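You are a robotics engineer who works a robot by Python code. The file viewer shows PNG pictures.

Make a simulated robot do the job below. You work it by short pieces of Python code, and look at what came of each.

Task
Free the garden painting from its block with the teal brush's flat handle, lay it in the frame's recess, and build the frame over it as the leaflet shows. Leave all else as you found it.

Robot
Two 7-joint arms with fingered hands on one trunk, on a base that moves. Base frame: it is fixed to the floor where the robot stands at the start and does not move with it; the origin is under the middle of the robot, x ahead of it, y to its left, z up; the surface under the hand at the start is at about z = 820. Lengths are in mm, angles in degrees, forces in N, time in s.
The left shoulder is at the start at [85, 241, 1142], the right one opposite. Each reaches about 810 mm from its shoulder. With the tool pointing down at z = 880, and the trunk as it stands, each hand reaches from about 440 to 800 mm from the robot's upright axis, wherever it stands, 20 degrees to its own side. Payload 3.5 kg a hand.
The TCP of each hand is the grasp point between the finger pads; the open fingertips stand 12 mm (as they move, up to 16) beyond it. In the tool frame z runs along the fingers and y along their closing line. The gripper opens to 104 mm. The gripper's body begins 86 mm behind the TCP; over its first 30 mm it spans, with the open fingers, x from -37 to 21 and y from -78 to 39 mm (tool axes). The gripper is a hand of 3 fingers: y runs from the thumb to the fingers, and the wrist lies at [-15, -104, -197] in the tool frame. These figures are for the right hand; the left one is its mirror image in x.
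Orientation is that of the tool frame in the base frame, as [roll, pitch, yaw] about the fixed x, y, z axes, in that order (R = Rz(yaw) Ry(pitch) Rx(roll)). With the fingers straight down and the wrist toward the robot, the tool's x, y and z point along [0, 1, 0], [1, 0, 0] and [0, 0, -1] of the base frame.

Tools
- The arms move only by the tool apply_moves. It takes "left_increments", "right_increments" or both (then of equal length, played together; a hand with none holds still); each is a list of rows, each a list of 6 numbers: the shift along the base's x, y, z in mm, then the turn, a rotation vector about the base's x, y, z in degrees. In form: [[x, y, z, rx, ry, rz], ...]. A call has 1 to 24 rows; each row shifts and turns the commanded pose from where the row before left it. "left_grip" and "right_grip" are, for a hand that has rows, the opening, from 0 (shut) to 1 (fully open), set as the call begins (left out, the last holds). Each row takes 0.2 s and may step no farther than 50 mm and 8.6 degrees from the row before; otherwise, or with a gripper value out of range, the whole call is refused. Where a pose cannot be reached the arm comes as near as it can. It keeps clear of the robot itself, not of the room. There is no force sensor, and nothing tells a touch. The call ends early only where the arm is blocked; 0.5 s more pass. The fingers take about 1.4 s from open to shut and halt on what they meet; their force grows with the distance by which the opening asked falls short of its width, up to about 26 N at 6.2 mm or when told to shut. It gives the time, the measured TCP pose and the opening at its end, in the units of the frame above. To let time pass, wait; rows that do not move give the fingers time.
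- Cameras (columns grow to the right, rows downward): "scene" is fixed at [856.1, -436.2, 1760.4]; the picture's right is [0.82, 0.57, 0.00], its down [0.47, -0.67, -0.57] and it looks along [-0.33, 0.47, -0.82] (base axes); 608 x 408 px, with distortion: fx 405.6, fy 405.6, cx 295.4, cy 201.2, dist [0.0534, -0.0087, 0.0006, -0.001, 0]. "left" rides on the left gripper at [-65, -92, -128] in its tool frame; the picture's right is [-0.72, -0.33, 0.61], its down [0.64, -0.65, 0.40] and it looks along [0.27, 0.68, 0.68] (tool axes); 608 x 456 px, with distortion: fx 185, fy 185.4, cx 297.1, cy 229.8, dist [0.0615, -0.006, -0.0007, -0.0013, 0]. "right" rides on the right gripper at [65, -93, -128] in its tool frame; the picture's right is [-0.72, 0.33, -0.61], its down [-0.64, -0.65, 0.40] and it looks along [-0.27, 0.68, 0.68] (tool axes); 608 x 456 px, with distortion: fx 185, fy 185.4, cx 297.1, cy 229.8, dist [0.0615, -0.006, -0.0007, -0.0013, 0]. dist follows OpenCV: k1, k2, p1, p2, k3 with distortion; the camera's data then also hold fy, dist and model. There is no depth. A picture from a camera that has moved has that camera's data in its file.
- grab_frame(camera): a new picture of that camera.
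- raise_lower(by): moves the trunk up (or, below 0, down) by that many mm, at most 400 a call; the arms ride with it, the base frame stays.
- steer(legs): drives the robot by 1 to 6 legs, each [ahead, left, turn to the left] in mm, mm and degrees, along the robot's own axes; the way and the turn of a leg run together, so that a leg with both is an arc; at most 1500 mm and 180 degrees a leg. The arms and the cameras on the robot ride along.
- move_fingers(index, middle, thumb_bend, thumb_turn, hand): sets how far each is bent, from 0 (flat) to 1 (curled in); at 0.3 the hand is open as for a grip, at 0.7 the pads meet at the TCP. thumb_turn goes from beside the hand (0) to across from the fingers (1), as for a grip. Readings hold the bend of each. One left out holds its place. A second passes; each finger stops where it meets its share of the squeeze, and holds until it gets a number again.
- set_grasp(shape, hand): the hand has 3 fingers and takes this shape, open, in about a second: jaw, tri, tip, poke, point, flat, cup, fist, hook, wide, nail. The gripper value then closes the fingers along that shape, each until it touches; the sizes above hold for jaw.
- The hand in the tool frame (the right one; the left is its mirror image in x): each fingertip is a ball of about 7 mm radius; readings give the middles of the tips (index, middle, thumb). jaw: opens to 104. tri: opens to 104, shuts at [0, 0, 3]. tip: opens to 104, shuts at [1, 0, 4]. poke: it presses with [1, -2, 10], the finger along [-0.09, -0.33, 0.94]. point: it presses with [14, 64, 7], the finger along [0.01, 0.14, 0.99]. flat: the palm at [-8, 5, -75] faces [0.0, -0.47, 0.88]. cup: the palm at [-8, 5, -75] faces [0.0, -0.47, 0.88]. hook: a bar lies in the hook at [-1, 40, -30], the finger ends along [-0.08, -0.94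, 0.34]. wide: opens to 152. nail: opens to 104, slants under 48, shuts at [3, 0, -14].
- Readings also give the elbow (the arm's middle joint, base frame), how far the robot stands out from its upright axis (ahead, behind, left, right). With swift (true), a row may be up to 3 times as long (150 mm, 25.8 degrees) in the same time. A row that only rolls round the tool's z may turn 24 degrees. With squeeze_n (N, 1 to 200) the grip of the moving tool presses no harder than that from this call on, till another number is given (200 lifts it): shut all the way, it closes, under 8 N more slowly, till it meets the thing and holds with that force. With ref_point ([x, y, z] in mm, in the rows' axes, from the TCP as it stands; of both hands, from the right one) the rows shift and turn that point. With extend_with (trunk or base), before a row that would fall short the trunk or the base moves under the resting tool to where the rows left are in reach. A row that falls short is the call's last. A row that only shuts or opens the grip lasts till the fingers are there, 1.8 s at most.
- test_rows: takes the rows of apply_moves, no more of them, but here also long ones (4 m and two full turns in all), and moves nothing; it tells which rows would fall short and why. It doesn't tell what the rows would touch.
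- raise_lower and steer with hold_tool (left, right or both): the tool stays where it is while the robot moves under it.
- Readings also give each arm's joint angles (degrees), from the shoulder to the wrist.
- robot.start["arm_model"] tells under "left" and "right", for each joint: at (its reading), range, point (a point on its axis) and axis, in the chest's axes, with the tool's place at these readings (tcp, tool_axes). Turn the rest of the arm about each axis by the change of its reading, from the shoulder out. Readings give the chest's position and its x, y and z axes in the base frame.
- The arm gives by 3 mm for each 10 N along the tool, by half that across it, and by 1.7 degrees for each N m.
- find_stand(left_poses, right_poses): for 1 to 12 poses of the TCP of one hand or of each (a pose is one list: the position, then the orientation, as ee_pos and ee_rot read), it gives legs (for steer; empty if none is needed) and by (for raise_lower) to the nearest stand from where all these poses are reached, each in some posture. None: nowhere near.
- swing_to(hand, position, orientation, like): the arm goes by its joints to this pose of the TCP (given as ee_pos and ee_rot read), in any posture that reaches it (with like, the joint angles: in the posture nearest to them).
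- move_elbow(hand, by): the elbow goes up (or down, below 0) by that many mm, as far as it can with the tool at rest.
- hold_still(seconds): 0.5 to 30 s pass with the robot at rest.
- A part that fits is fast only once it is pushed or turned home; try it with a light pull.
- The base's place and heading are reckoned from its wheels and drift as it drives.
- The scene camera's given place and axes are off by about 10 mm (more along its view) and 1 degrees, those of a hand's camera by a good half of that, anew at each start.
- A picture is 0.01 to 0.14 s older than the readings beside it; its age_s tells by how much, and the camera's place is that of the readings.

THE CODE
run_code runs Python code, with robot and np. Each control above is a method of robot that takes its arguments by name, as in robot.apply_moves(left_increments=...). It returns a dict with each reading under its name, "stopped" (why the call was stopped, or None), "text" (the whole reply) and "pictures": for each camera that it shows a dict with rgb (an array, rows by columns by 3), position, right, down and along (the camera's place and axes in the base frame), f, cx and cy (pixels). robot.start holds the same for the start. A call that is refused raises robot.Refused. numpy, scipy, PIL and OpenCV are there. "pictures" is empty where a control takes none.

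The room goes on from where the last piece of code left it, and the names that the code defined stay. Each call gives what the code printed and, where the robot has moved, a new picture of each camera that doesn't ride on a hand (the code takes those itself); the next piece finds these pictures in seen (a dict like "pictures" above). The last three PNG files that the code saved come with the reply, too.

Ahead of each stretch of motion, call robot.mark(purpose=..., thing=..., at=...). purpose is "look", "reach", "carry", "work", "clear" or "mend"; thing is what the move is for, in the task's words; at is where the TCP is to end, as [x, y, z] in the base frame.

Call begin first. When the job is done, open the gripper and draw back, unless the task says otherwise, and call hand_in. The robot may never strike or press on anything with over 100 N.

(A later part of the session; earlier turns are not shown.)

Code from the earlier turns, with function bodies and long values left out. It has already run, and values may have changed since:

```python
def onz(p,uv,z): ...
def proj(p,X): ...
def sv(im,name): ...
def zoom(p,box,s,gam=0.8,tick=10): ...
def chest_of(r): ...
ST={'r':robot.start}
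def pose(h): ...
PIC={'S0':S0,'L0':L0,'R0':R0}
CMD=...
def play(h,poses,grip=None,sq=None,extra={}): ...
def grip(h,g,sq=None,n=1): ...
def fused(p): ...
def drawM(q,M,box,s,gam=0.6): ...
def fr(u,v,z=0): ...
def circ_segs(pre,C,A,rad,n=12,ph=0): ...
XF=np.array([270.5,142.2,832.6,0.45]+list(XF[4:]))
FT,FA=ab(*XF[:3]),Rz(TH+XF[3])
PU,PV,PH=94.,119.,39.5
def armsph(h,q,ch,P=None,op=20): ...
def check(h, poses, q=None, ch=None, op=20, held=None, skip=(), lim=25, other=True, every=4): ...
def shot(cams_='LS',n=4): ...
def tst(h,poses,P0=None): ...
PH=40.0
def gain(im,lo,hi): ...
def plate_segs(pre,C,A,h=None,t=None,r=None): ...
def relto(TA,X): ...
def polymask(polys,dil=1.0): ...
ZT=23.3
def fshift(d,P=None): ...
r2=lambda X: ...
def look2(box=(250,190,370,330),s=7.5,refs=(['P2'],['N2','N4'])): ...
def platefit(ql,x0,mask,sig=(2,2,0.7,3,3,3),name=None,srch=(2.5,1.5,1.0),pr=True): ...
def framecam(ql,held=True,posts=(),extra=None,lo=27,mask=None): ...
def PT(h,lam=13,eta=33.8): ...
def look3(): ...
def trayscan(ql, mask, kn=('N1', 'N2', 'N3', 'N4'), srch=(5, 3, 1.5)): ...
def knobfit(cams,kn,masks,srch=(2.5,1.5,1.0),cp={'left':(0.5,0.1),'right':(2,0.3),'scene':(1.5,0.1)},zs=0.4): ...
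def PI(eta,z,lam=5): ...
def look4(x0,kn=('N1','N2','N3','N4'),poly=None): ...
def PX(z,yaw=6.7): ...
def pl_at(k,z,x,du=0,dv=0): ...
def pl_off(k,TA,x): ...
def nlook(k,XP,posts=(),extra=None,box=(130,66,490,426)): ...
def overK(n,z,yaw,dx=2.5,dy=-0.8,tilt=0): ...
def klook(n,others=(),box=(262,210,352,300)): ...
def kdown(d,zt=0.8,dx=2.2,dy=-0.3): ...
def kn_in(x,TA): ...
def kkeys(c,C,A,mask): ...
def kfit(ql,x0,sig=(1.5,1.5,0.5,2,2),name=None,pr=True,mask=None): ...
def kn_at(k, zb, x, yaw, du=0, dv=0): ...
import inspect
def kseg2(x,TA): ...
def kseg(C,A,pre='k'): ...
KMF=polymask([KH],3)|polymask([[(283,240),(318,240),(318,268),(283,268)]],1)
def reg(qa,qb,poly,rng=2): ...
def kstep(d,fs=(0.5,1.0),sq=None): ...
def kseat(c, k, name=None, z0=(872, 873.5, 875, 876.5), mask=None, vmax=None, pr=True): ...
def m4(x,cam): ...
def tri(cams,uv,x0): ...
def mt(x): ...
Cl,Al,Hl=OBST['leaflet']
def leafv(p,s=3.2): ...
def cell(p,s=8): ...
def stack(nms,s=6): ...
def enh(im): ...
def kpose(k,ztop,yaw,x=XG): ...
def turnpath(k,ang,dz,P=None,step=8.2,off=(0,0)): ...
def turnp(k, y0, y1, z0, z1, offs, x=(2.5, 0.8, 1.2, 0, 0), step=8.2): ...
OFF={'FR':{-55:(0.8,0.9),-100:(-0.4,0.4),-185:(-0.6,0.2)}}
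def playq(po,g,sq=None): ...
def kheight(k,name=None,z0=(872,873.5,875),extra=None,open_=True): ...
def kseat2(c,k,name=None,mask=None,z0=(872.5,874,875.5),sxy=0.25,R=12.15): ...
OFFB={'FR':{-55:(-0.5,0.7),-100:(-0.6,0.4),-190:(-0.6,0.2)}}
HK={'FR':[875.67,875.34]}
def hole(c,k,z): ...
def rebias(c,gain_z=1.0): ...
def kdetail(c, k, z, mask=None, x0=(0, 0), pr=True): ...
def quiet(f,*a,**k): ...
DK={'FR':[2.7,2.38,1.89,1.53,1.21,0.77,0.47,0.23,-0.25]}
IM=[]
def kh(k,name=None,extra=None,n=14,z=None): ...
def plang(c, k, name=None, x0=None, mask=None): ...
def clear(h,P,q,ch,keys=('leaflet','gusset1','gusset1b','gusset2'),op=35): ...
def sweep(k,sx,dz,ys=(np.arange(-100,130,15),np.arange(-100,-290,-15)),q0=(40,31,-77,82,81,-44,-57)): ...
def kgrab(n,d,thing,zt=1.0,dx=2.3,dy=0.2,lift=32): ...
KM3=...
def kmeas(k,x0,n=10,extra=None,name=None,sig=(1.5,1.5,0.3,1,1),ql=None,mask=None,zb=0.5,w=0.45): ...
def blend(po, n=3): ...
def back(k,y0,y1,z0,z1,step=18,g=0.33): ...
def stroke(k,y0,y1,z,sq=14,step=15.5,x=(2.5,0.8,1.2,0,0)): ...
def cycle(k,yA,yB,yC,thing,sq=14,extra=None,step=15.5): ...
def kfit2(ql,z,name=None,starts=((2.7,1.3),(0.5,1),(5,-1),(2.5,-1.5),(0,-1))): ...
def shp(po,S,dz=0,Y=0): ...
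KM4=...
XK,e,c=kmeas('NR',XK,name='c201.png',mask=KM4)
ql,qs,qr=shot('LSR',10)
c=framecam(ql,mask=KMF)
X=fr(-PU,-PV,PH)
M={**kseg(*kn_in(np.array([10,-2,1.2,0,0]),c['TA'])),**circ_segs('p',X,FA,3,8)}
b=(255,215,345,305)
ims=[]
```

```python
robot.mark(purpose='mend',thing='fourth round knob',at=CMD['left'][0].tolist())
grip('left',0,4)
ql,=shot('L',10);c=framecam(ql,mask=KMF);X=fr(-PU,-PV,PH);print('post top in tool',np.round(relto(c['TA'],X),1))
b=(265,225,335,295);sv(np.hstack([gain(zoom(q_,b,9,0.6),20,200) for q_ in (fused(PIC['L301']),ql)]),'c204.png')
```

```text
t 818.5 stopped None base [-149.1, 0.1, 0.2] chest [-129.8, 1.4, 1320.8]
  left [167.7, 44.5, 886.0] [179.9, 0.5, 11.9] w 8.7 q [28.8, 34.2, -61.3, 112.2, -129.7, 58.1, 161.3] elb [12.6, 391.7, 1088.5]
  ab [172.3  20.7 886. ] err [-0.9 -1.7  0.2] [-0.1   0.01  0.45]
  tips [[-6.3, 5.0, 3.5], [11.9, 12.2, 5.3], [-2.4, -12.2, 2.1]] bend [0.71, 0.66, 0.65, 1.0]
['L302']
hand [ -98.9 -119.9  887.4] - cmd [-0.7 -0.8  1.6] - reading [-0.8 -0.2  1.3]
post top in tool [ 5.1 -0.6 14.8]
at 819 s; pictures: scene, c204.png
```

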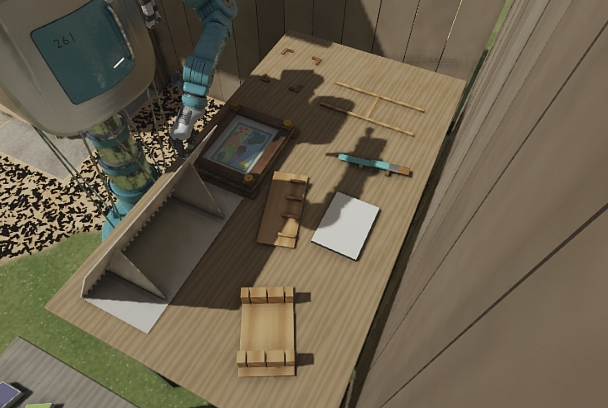

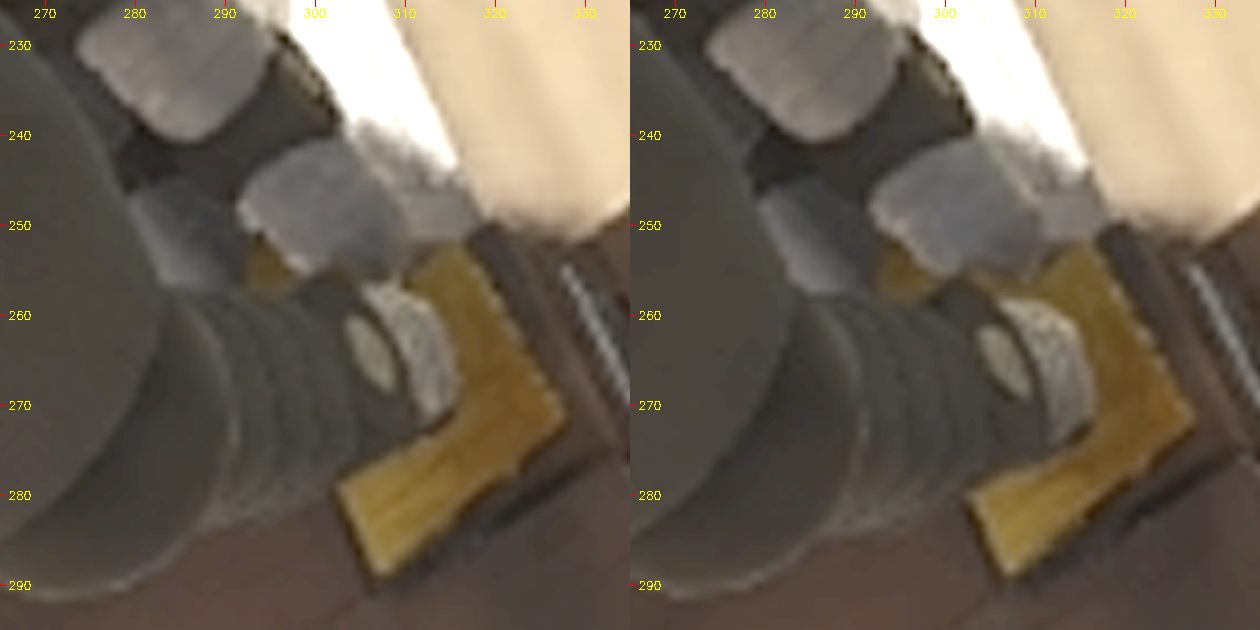

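```python
ql,=shot('L',30);c=framecam(ql,mask=KMF)
for z in (886,882,878,875.7,859.3): print(z,[np.round(relto(c['TA'],p),1).tolist() for p in onz(c,[(294,252),(293.5,256),(297,257.5),(304,256),(309.5,257)],z)])
b=(282,240,332,292);ims=[gain(zoom(c,b,13,0.6,5),50,170)]
for z in (886,881,875.7):
    M={**kseg(fr(-PU,-PV,z-XF[2]),FA),**{q:v for q,v in plate_segs('p',fr(-PU,-PV,ZT+1.6),FA).items() if q[1]=='T'}};ims.append(gain(drawM(c,M,b,13,0.6),50,170))
sv(np.vstack([np.hstack(ims[:2]),np.hstack(ims[2:])]),'c205.png')
sv(np.hstack([gain(zoom(fused(PIC[n]),b,9,0.6,5),50,170) for n in ('L298','L299','L301')]),'c206.png')
```

```text
['L303']
hand [ -98.9 -119.9  887.4] - cmd [-0.7 -0.8  1.6] - reading [-0.8 -0.2  1.3]
886 [[3.3, 10.4, 1.4], [5.4, 6.9, 1.4], [2.6, 2.8, 1.4], [-4.5, -1.1, 1.4], [-9.0, -5.9, 1.4]]
882 [[5.2, 13.8, 5.4], [7.5, 10.2, 5.4], [4.6, 5.9, 5.4], [-2.8, 1.9, 5.4], [-7.4, -3.0, 5.4]]
878 [[7.1, 17.2, 9.4], [9.5, 13.5, 9.4], [6.5, 9.1, 9.4], [-1.1, 5.0, 9.4], [-5.8, -0.1, 9.4]]
875.7 [[8.3, 19.1, 11.7], [10.6, 15.4, 11.7], [7.6, 10.9, 11.7], [-0.1, 6.7, 11.7], [-4.9, 1.6, 11.7]]
859.3 [[16.2, 33.1, 28.1], [18.9, 28.9, 28.1], [15.5, 23.9, 28.1], [6.9, 19.2, 28.1], [1.5, 13.5, 28.1]]
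at 819 s; pictures: c205.png, c206.png
```

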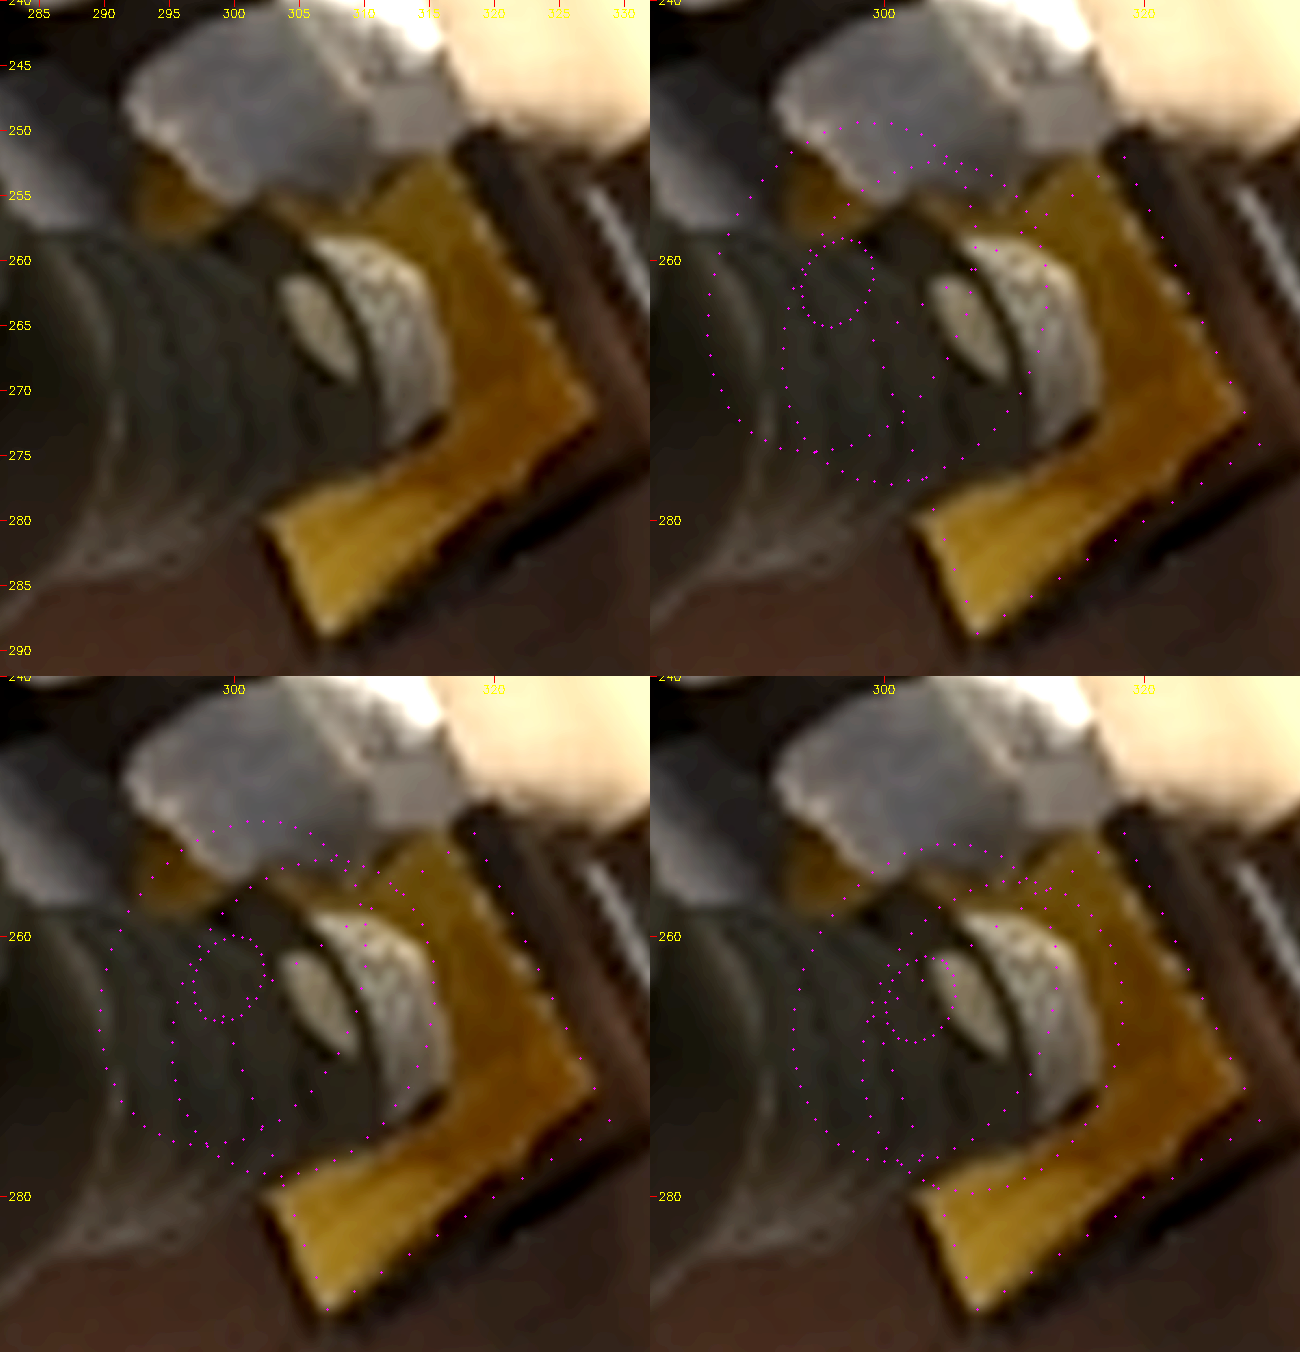

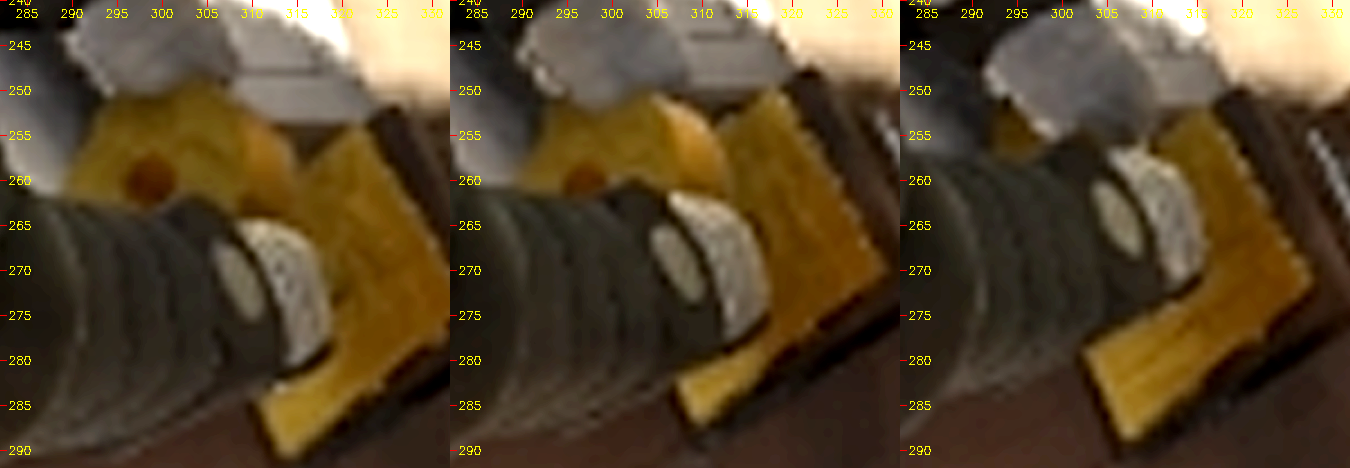

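```python
kstep([0,0.2,-4.0],fs=(0.3,0.65,1.0));print(ST['r']['left_fingertips'])
ql,=shot('L',20);c=framecam(ql,mask=KMF);print('post top in tool',np.round(relto(c['TA'],fr(-PU,-PV,PH)),1))
b=(278,236,332,292);sv(np.hstack([gain(zoom(q_,b,12,0.6,5),50,170) for q_ in (fused(PIC['L303']),ql)]),'c207.png')
```

```text
t 819.5 stopped None base [-149.1, 0.1, 0.2] chest [-130.1, 1.3, 1320.9]
  left [167.6, 46.1, 883.6] [179.8, 0.5, 11.9] w 7.5 q [28.6, 34.0, -61.4, 111.5, -129.6, 57.5, 160.8] elb [16.7, 391.9, 1084.7]
  ab [172.4  22.3 883.6] err [-0.8 -0.3  1.8] [-0.2   0.01  0.45]
[[-6.3, 5.0, 3.5], [10.7, 12.1, 5.3], [-2.3, -12.6, 3.3]]
['L304']
hand [ -98.9 -120.2  884.1] - cmd [-0.7 -1.3  2.3] - reading [-0.9 -0.8  0.7]
post top in tool [ 5.1 -0.9 11.5]
at 819 s; pictures: scene, c207.png
```

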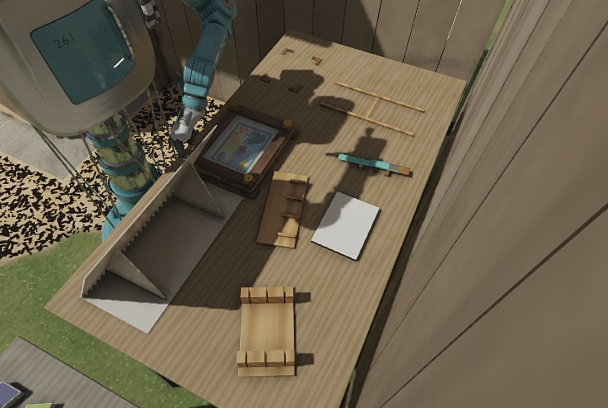

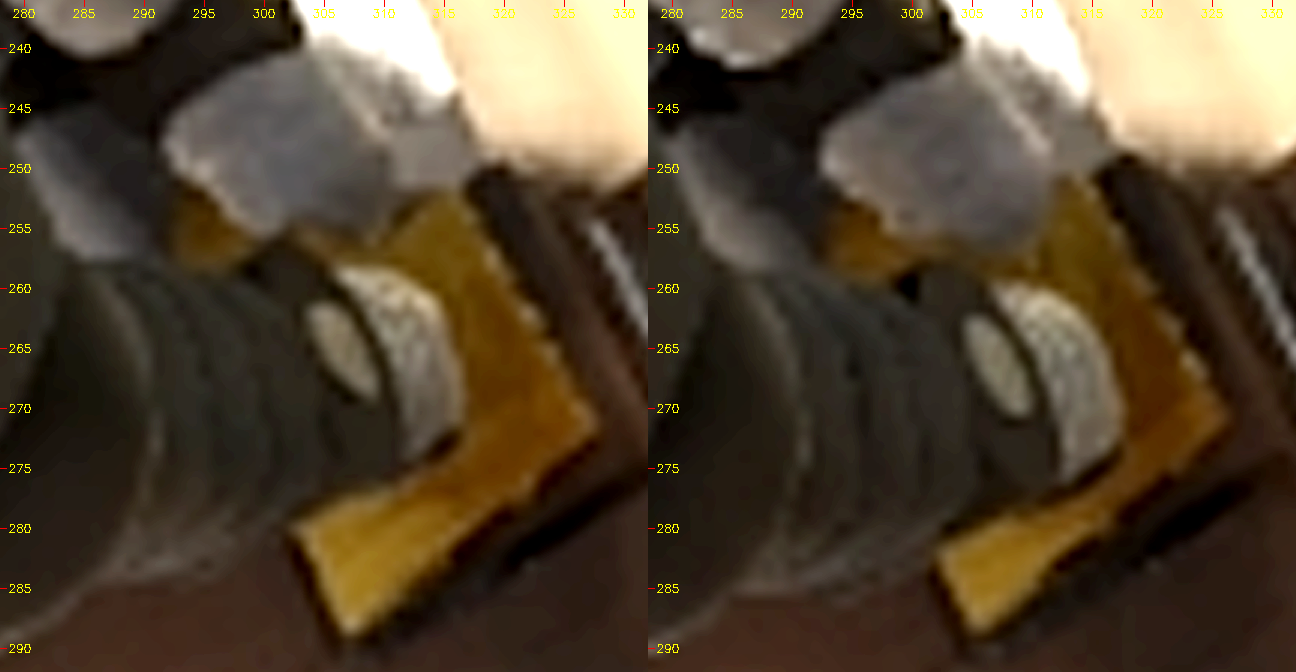

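```python
kstep([0,-0.4,-5.0],fs=(0.3,0.65,1.0));print(ST['r']['left_fingertips'])
ql,=shot('L',20);c=framecam(ql,mask=KMF);print('post top in tool',np.round(relto(c['TA'],fr(-PU,-PV,PH)),1))
b=(278,236,332,292);sv(np.hstack([gain(zoom(q_,b,12,0.6,5),50,170) for q_ in (fused(PIC['L304']),ql)]),'c208.png')
```

```text
t 820.4 stopped None base [-149.1, 0.1, 0.2] chest [-130.3, 1.2, 1320.8]
  left [167.2, 44.8, 876.9] [179.9, 0.6, 11.9] w 7.3 q [28.2, 33.8, -61.6, 110.7, -129.8, 56.9, 160.2] elb [14.5, 389.5, 1086.5]
  ab [171.8  21.1 876.9] err [-1.4 -1.1  0.1] [-0.1   0.11  0.45]
[[-6.3, 5.0, 3.5], [10.7, 12.1, 5.3], [-2.3, -12.6, 3.3]]
['L305']
hand [-100.  -120.   878.5] - cmd [-1.7 -0.8  1.7] - reading [-1.  -0.9  1.6]
post top in tool [ 6.  -0.7  5.9]
at 820 s; pictures: scene, c208.png
```

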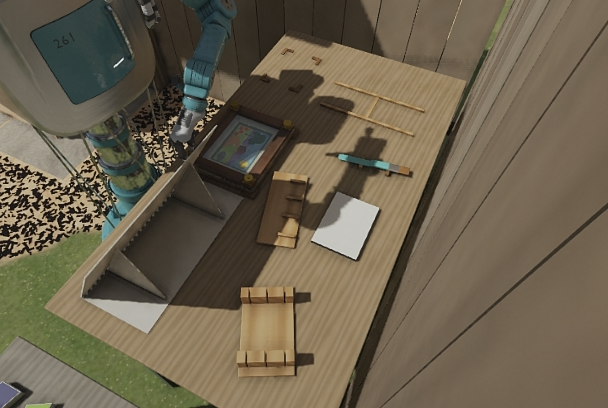

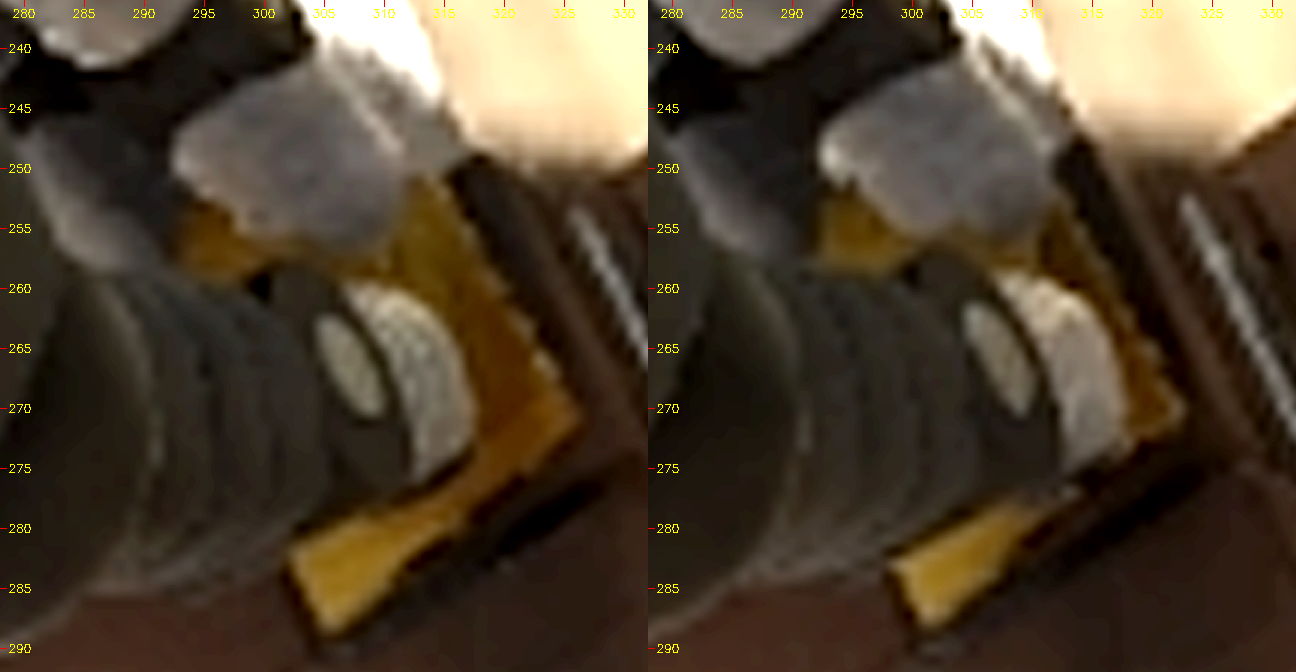

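```python
robot.mark(purpose='mend',thing='fourth round knob',at=kpose('NR',875.5,-87)[0].tolist())
P=CMD['left'];play('left',[P,fshift([1.5,0.6,-0.7],P),fshift([3.0,1.2,-1.3],P)],grip=0.31,sq=10)
DK['NR']=[3.1];HK['NR']=[875.7];x,c=kh('NR','c209.png');sv(IM[-1],'c210.png');print(ST['r']['left_fingertips'])
sv(gain(zoom(c,(240,190,360,310),8,0.6),20,220),'c211.png')
```

```text
t 822.3 stopped None base [-149.1, 0.1, 0.2] chest [-129.8, 1.4, 1320.8]
  left [170.2, 47.3, 875.7] [179.9, 0.5, 11.9] w 35.6 q [28.3, 33.9, -61.5, 109.9, -129.3, 56.4, 159.4] elb [12.1, 390.2, 1084.9]
  ab [175.1  23.2 875.7] err [-1.1 -0.3  0.2] [-0.1   0.01  0.45]
['L306']
hand [ -96.5 -118.7  876.2] - cmd [-1.2 -0.7  0.6] - reading [-0.6 -0.9  0.4]
L306 top [875.8  875.74 875.74] x [ -0.08  -0.05 875.74  12.17   3.25] in hand [2.4 0.5 0.4]
L306 depth 2.99 [-0.11  0.01  2.1   0.56] phase 13.7 amp 0.17 R 12.4
[[-5.3, 22.8, 3.0], [11.8, 24.5, 4.7], [-0.9, -25.0, 3.2]]
at 822 s; pictures: scene, c209.png, c210.png, c211.png
```

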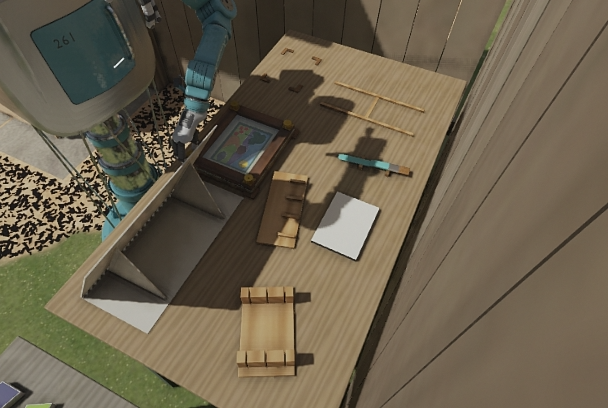

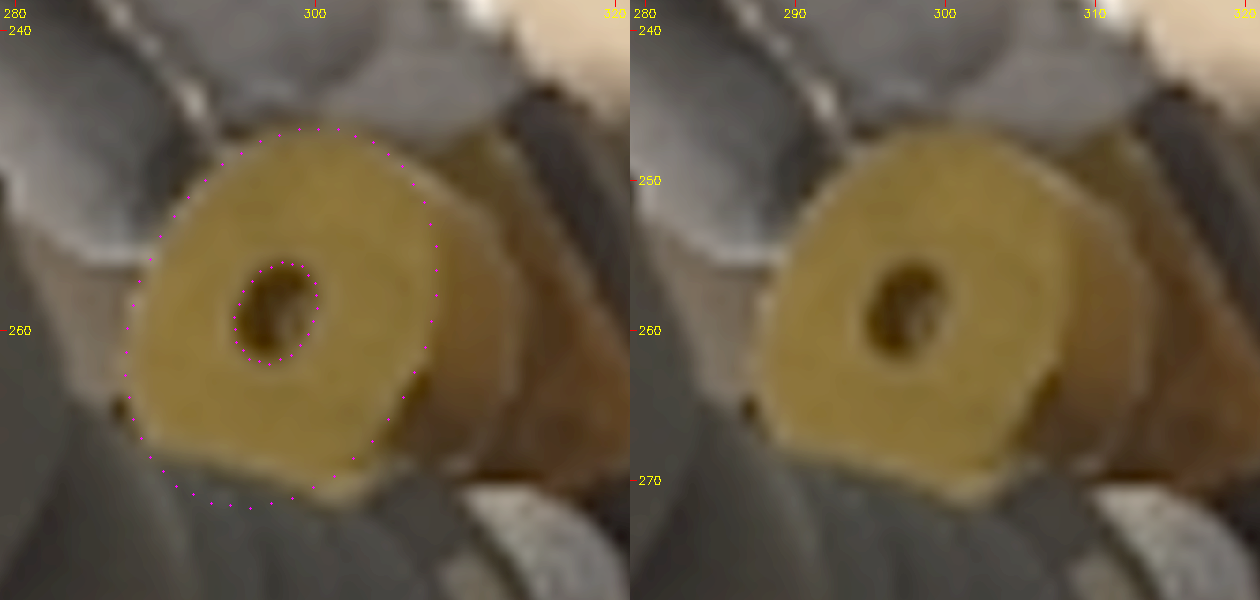

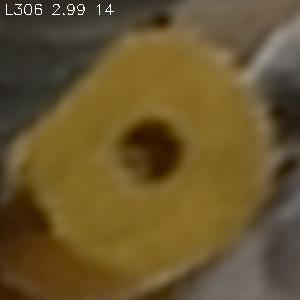

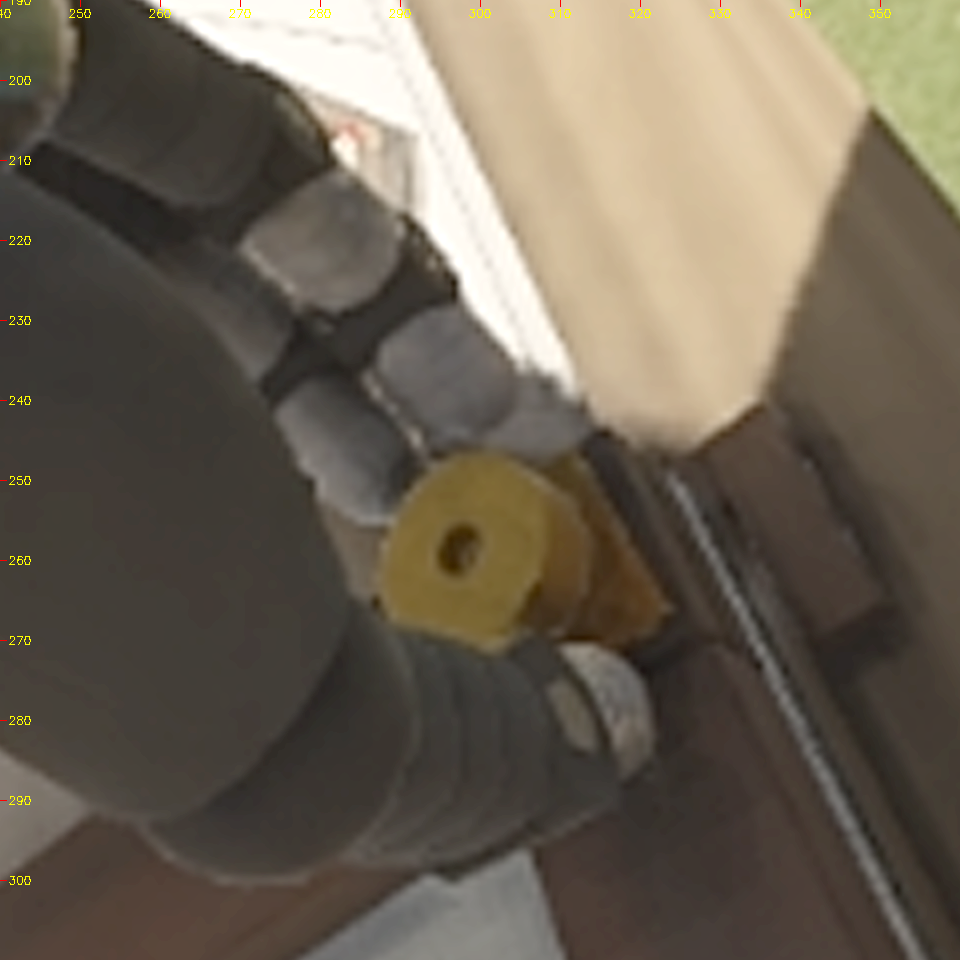

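```python
OFF['NR']={-80:(1.1,0.7),-165:(0.8,0.7)};OFFB['NR']=OFF['NR']
po=turnp('NR',-87,-155,873.6,872.8,OFF['NR'],step=11);check('left',po,op=16,every=0,skip=('frame','postNR','railN','railR','table'),lim=40);print(tst('left',po))
robot.mark(purpose='work',thing='fourth round knob',at=po[-1][0].tolist())
playq([CMD['left']]+blend(po),0,11);print(ST['r']['left_fingertips'])
ql,qs,qr=shot('LSR',8);c=framecam(ql,mask=KMF)
C_,r_,nm_=armsph('left',np.array(ST['r']['left_joint angles']),chest_of(ST['r']),pose('left'),16)
M={'e':(Cl+Al[:,1]*210-Al[:,2]*152,Cl+Al[:,1]*210+Al[:,2]*152),'t':(Cl+Al[:,1]*210+Al[:,2]*152,Cl+Al[:,1]*100+Al[:,2]*152)}
ims=[]
for cc in (qs,qr):
    MM=dict(M)
    for j in (16,17):
        d=np.array(cc['position'])-C_[j];d/=np.linalg.norm(d);e1=np.cross(d,[0,0,1.]);e1/=np.linalg.norm(e1);MM.update(circ_segs('s%d_'%j,C_[j],np.stack([e1,np.cross(d,e1),d],1),r_[j],16))
    u=proj(cc,[C_[17]])[0];w=55 if cc is qs else 90;ims.append(drawM(cc,MM,(int(u[0])-w,int(u[1])-w,int(u[0])+w,int(u[1])+w),660/(2*w),0.7)[:655,:655])
sv(np.hstack(ims),'c212.png')
```

```text
clearances {'leaflet': (12.5, 0, 'h4')}
every row is in reach
t 825.1 stopped None base [-149.1, 0.1, 0.2] chest [-129.9, 1.1, 1320.8]
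  left [172.6, 48.6, 874.1] [179.5, -0.1, -56.0] w 20.1 q [48.6, 19.7, -73.1, 82.0, -93.2, 83.6, 87.7] elb [105.3, 319.2, 1121.4]
  ab [177.7  24.1 874.1] err [-0.2 -1.7  0.1] [-0.31  0.41  0.55]
[[-5.7, 16.5, 3.0], [11.4, 15.8, 4.1], [-0.2, -17.3, 1.4]]
['L307', 'S110', 'R70']
hand [ -93.6 -116.9  875.9] - cmd [-0.1 -1.2  1.9] - reading [-0.3 -0.   1.2]
at 825 s; pictures: scene, c212.png
```

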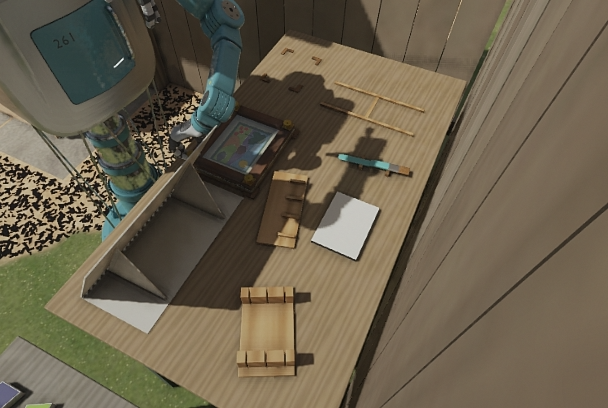

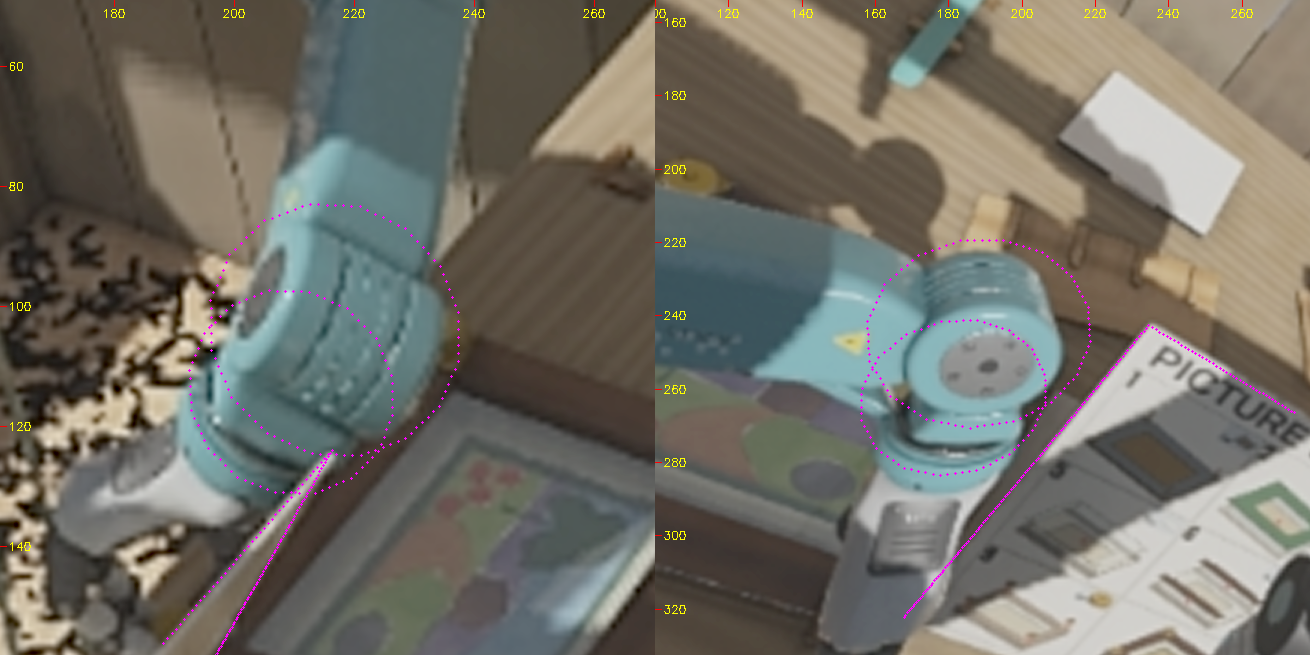

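```python
def resync(c,k,y,g=0.5):
    off=[np.interp(y,sorted(OFFB[k]),[OFFB[k][q][i] for q in sorted(OFFB[k])]) for i in (0,1)]
    d=FA.T@(c['TA'][0]-CMD['left'][0])+[off[0],off[1],-0.9];d=np.where(abs(d)>0.8,d*np.array([g,g,0.8]),0)
    CMD['left']=(CMD['left'][0]+FA@d,CMD['left'][1]);return d
def back(k,y0,y1,z0,z1,step=18,g=0.31):
    playq(blend(turnp(k,y0,y1,z0,z1,OFFB[k],step=step)),g)
TOT={'NR':68};LOG=[]
def nrcycle(yA=-86,yB=-160,sq=11):
    zt=875.6-TOT['NR']/360;z=max(zt-0.9,872.2)
    robot.mark(purpose='work',thing='fourth round knob',at=kpose('NR',z,yB)[0].tolist());stroke('NR',yA,yB,z,sq,12.5);TOT['NR']+=abs(yB-yA)
    if ST['r']['stopped']: raise RuntimeError('stopped')
    return ST['r']['left_fingertips'],np.round(FA.T@(pose('left')[0]-CMD['left'][0]),1)
def nrback(yB=-160,yA=-86):
    zt=875.6-TOT['NR']/360;z=max(zt-0.9,872.2)
    robot.mark(purpose='work',thing='fourth round knob',at=kpose('NR',z,yA)[0].tolist());back('NR',yB,yA,z,z,step=16)
    if ST['r']['stopped']: raise RuntimeError('stopped')
    x,c=kh('NR',n=8,z=zt);ih=relto(c['TA'],fr(-PU,-PV,x[2]-XF[2]));d=resync(c,'NR',yA);return x,c,ih,d
x,c,ih,d=quiet(nrback,-155);print(TOT['NR'],DK['NR'][-1],HK['NR'][-1],np.round(ih,1),np.round(d,1))
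for i in range(7):
    tp,er=quiet(nrcycle);x,c,ih,d=quiet(nrback);print(TOT['NR'],'depth',DK['NR'][-1],'top',HK['NR'][-1],'in hand',np.round(ih,1),'sync',np.round(d,1),'thumb',tp[2],'err',er,'t',ST['r']['time'])
    if np.abs(ih-[2.5,0.8,1.5]).max()>3.5 or tp[2][0]<-4.5: break
sv(np.hstack(IM[-8:][::2]+IM[-1:]),'c213.png');plang(c,'NR','c214.png',x0=(-3,0,3))
```

```text
68 2.68 875.78 [1.1 1.  1.1] [0.7 0.  0. ]
142 depth 2.34 top 875.2 in hand [1.9 0.6 1.7] sync [0. 0. 0.] thumb [-1.1, -17.1, 3.2] err [-1.4  0.3 -0.3] t 831.5
216 depth 2.34 top 875.06 in hand [2.2 1.4 1.9] sync [0. 0. 0.] thumb [-1.0, -15.5, 2.6] err [-0.7  1.3 -0.1] t 835.7
290 depth 2.02 top 875.14 in hand [1.8 0.2 2.9] sync [0.  0.  1.7] thumb [0.5, -15.9, 1.5] err [-0.9  0.5  1.3] t 841.0
364 depth 1.97 top 875.06 in hand [ 1.7 -0.8  0.5] sync [ 0.4 -0.8  0. ] thumb [0.7, -17.8, 3.1] err [-1.7  0.2  1. ] t 845.9
438 depth 1.79 top 874.78 in hand [2.4 0.4 0.9] sync [0. 0. 0.] thumb [-0.5, -16.5, 2.0] err [-1.9  0.4 -1.5] t 850.7
512 depth 1.65 top 874.58 in hand [2.5 0.5 1. ] sync [0. 0. 0.] thumb [-0.2, -16.1, 1.3] err [-1.9  0.2 -0.4] t 854.9
586 depth 1.42 top 874.63 in hand [2.2 0.3 0.9] sync [0. 0. 0.] thumb [-0.2, -17.3, 2.1] err [-2.1  0.6  0.2] t 859.2
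plate [5.7 5.8 5.6] [ 0.5 -0.5  5.7]
at 859 s; pictures: scene, c213.png, c214.png
```

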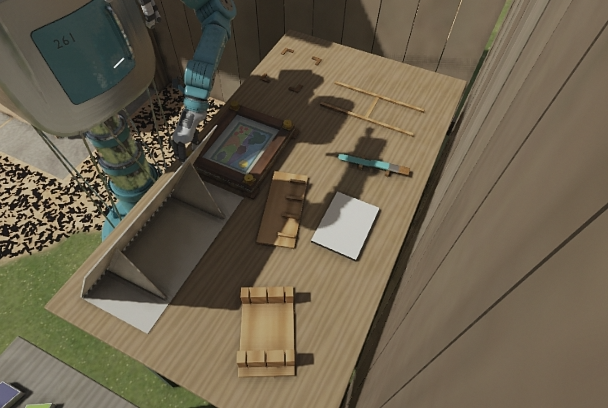

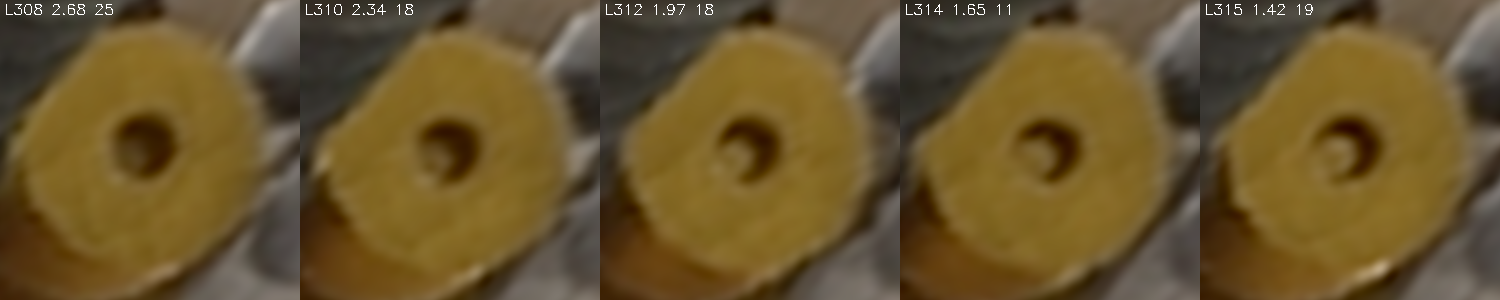

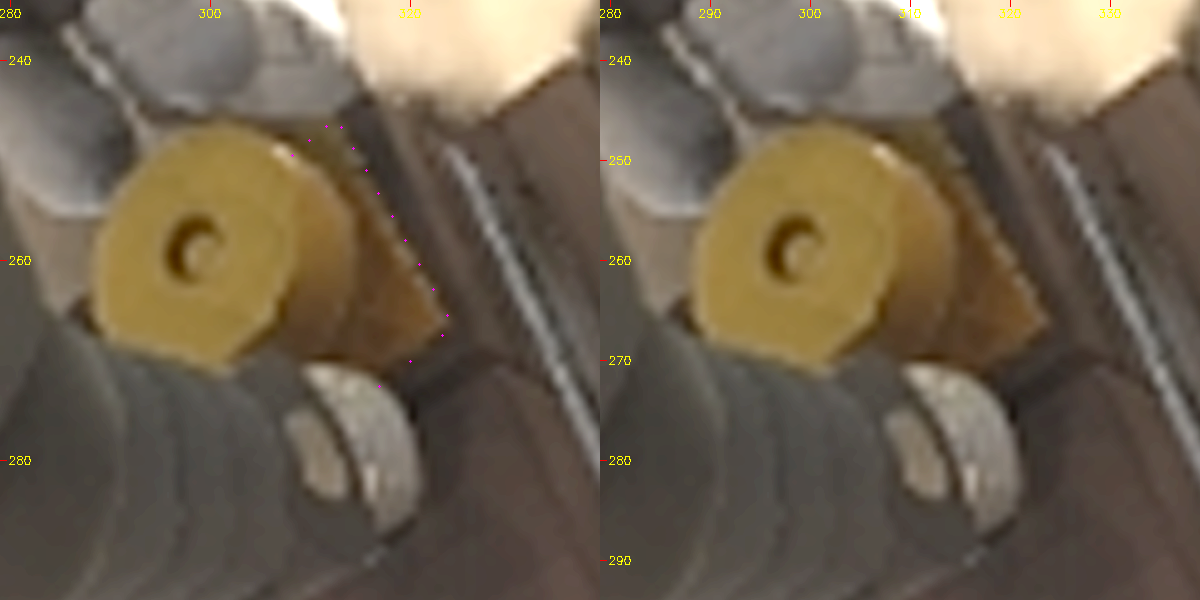

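```python
tight=False
for i in range(9):
    tp,er=quiet(nrcycle)
    if tp[2][0]<-4.5: tight=True;print('drag',TOT['NR'],tp,er);break
    x,c,ih,d=quiet(nrback);print(TOT['NR'],'depth',DK['NR'][-1],'top',HK['NR'][-1],'in hand',np.round(ih,1),'sync',np.round(d,1),'thumb',tp[2],'err',er,'t',ST['r']['time'])
    if np.abs(ih-[2.5,0.8,1.8]).max()>3.5: break
sv(np.hstack(IM[-9:][::2]),'c215.png')
```

```text
660 depth 1.13 top 874.09 in hand [1.7 0.6 1.2] sync [0.4 0.  0. ] thumb [-0.9, -17.0, 2.8] err [-2.1 -1.  -0.4] t 864.2
734 depth 0.95 top 874.28 in hand [2.8 1.1 1.4] sync [0.  0.  0.7] thumb [-0.2, -17.2, 2.5] err [-0.9  0.1 -0.2] t 868.4
808 depth 0.96 top 873.85 in hand [ 2.4  0.3 -0.1] sync [0. 0. 0.] thumb [-0.8, -16.3, 2.8] err [-1.9  0.  -0.8] t 873.0
882 depth 0.72 top 873.91 in hand [ 2.5 -0.   1.1] sync [ 0.  -0.4  0. ] thumb [-1.0, -16.9, 2.9] err [ 0.3 -0.2  1. ] t 879.0
956 depth 0.67 top 873.72 in hand [ 1.8  0.7 -0.1] sync [0. 0. 0.] thumb [-1.2, -15.9, 3.0] err [-1.   0.5 -0.5] t 883.8
1030 depth 0.4 top 873.45 in hand [1.8 0.5 1. ] sync [0. 0. 0.] thumb [-1.1, -16.2, 2.6] err [-0.8  1.2 -0.8] t 888.5
1104 depth 0.11 top 873.44 in hand [2.7 0.1 1.7] sync [0.  0.  0.7] thumb [-0.7, -17.3, 2.5] err [-1.2  0.9  0.5] t 893.3
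1178 depth 0.04 top 873.23 in hand [1.9 0.6 1.6] sync [0. 0. 0.] thumb [-2.1, -16.7, 2.8] err [-2.2  0.2 -0.9] t 898.0
1252 depth 0.02 top 873.06 in hand [3.3 0.3 1.4] sync [-0.4  0.   0. ] thumb [-0.8, -15.7, 2.5] err [-1.  -0.1 -0.2] t 902.8
at 903 s; pictures: scene, c215.png
```

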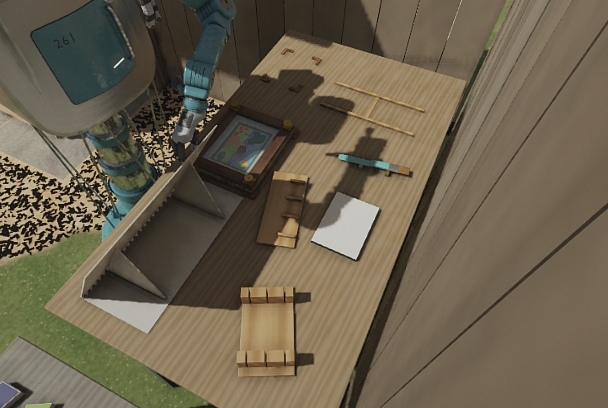

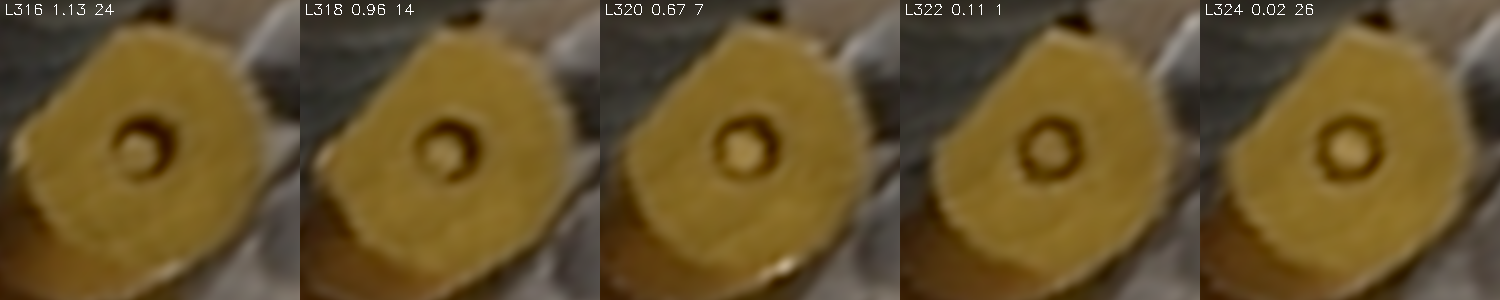

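```python
exec(inspect.getsource(plang).replace('ZT+1.6','ZP'))
plang(c,'NR','c216.png',x0=(-3,0,3,6))
for i in range(12):
    tp,er=quiet(nrcycle,sq=13)
    if tp[2][0]<-4.0: tight=True;print('drag',TOT['NR'],tp,er);break
    x,c,ih,d=quiet(nrback);print(TOT['NR'],'depth',DK['NR'][-1],'top',HK['NR'][-1],'in hand',np.round(ih,1),'sync',np.round(d,1),'thumb',tp[2],'err',er,'t',ST['r']['time'])
    if np.abs(ih-[2.5,0.8,2.2]).max()>3.5: break
sv(np.hstack(IM[-9:][::2]),'c217.png');plang(c,'NR','c218.png',x0=(-3,0,3,6))
```

```text
plate [5.1 5.3 5.3 5.4] [ 0.1 -0.3  5.3]
1326 depth -0.29 top 872.87 in hand [2.4 0.8 2.2] sync [0. 0. 0.] thumb [-2.6, -16.5, 3.1] err [-1.2 -0.7 -0.7] t 907.1
1400 depth -0.46 top 872.74 in hand [3.3 1.  3.2] sync [-0.4  0.   1.3] thumb [-1.6, -16.7, 3.8] err [-2.   1.4 -0.1] t 911.4
1474 depth -0.42 top 872.44 in hand [2.7 0.2 2.8] sync [0.  0.  0.7] thumb [-2.3, -16.4, 3.5] err [-2.1  0.8 -1.4] t 915.8
1548 depth -0.51 top 872.44 in hand [ 3.3 -0.5  1.5] sync [ 0.  -0.7  0. ] thumb [-1.0, -16.7, 3.5] err [-2.  -0.  -1.2] t 920.3
1622 depth -0.9 top 872.29 in hand [2.3 0.9 2.7] sync [0. 0. 0.] thumb [-0.7, -17.5, 2.4] err [-2.4 -0.1 -1.1] t 924.7
1696 depth -0.89 top 872.4 in hand [3.6 0.6 2.3] sync [-0.6  0.   0. ] thumb [-1.5, -16.2, 2.6] err [-1.6 -0.9 -0.6] t 929.3
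1770 depth -0.91 top 872.25 in hand [ 2.3 -0.2  4. ] sync [ 0.  -0.5  1.5] thumb [-2.1, -16.0, 1.4] err [-0.9  1.   0.8] t 934.0
1844 depth -1.2 top 872.2 in hand [2.  0.8 2. ] sync [0. 0. 0.] thumb [-3.3, -16.4, 1.9] err [-0.4 -0.9 -0.6] t 938.5
1918 depth -1.29 top 871.99 in hand [1.8 0.4 2. ] sync [0. 0. 0.] thumb [-1.7, -16.0, 1.5] err [-2.1  1.  -0.8] t 943.4
drag 1992 [[-5.6, 11.3, 1.8], [10.8, 14.8, 3.8], [-5.4, -13.2, 1.9]] [-3.8  5.4 -2.3]
plate [3.4 3.3 3.4 3.6] [-0.4  0.3  3.4]
at 947 s; pictures: scene, c216.png, c217.png, c218.png
```

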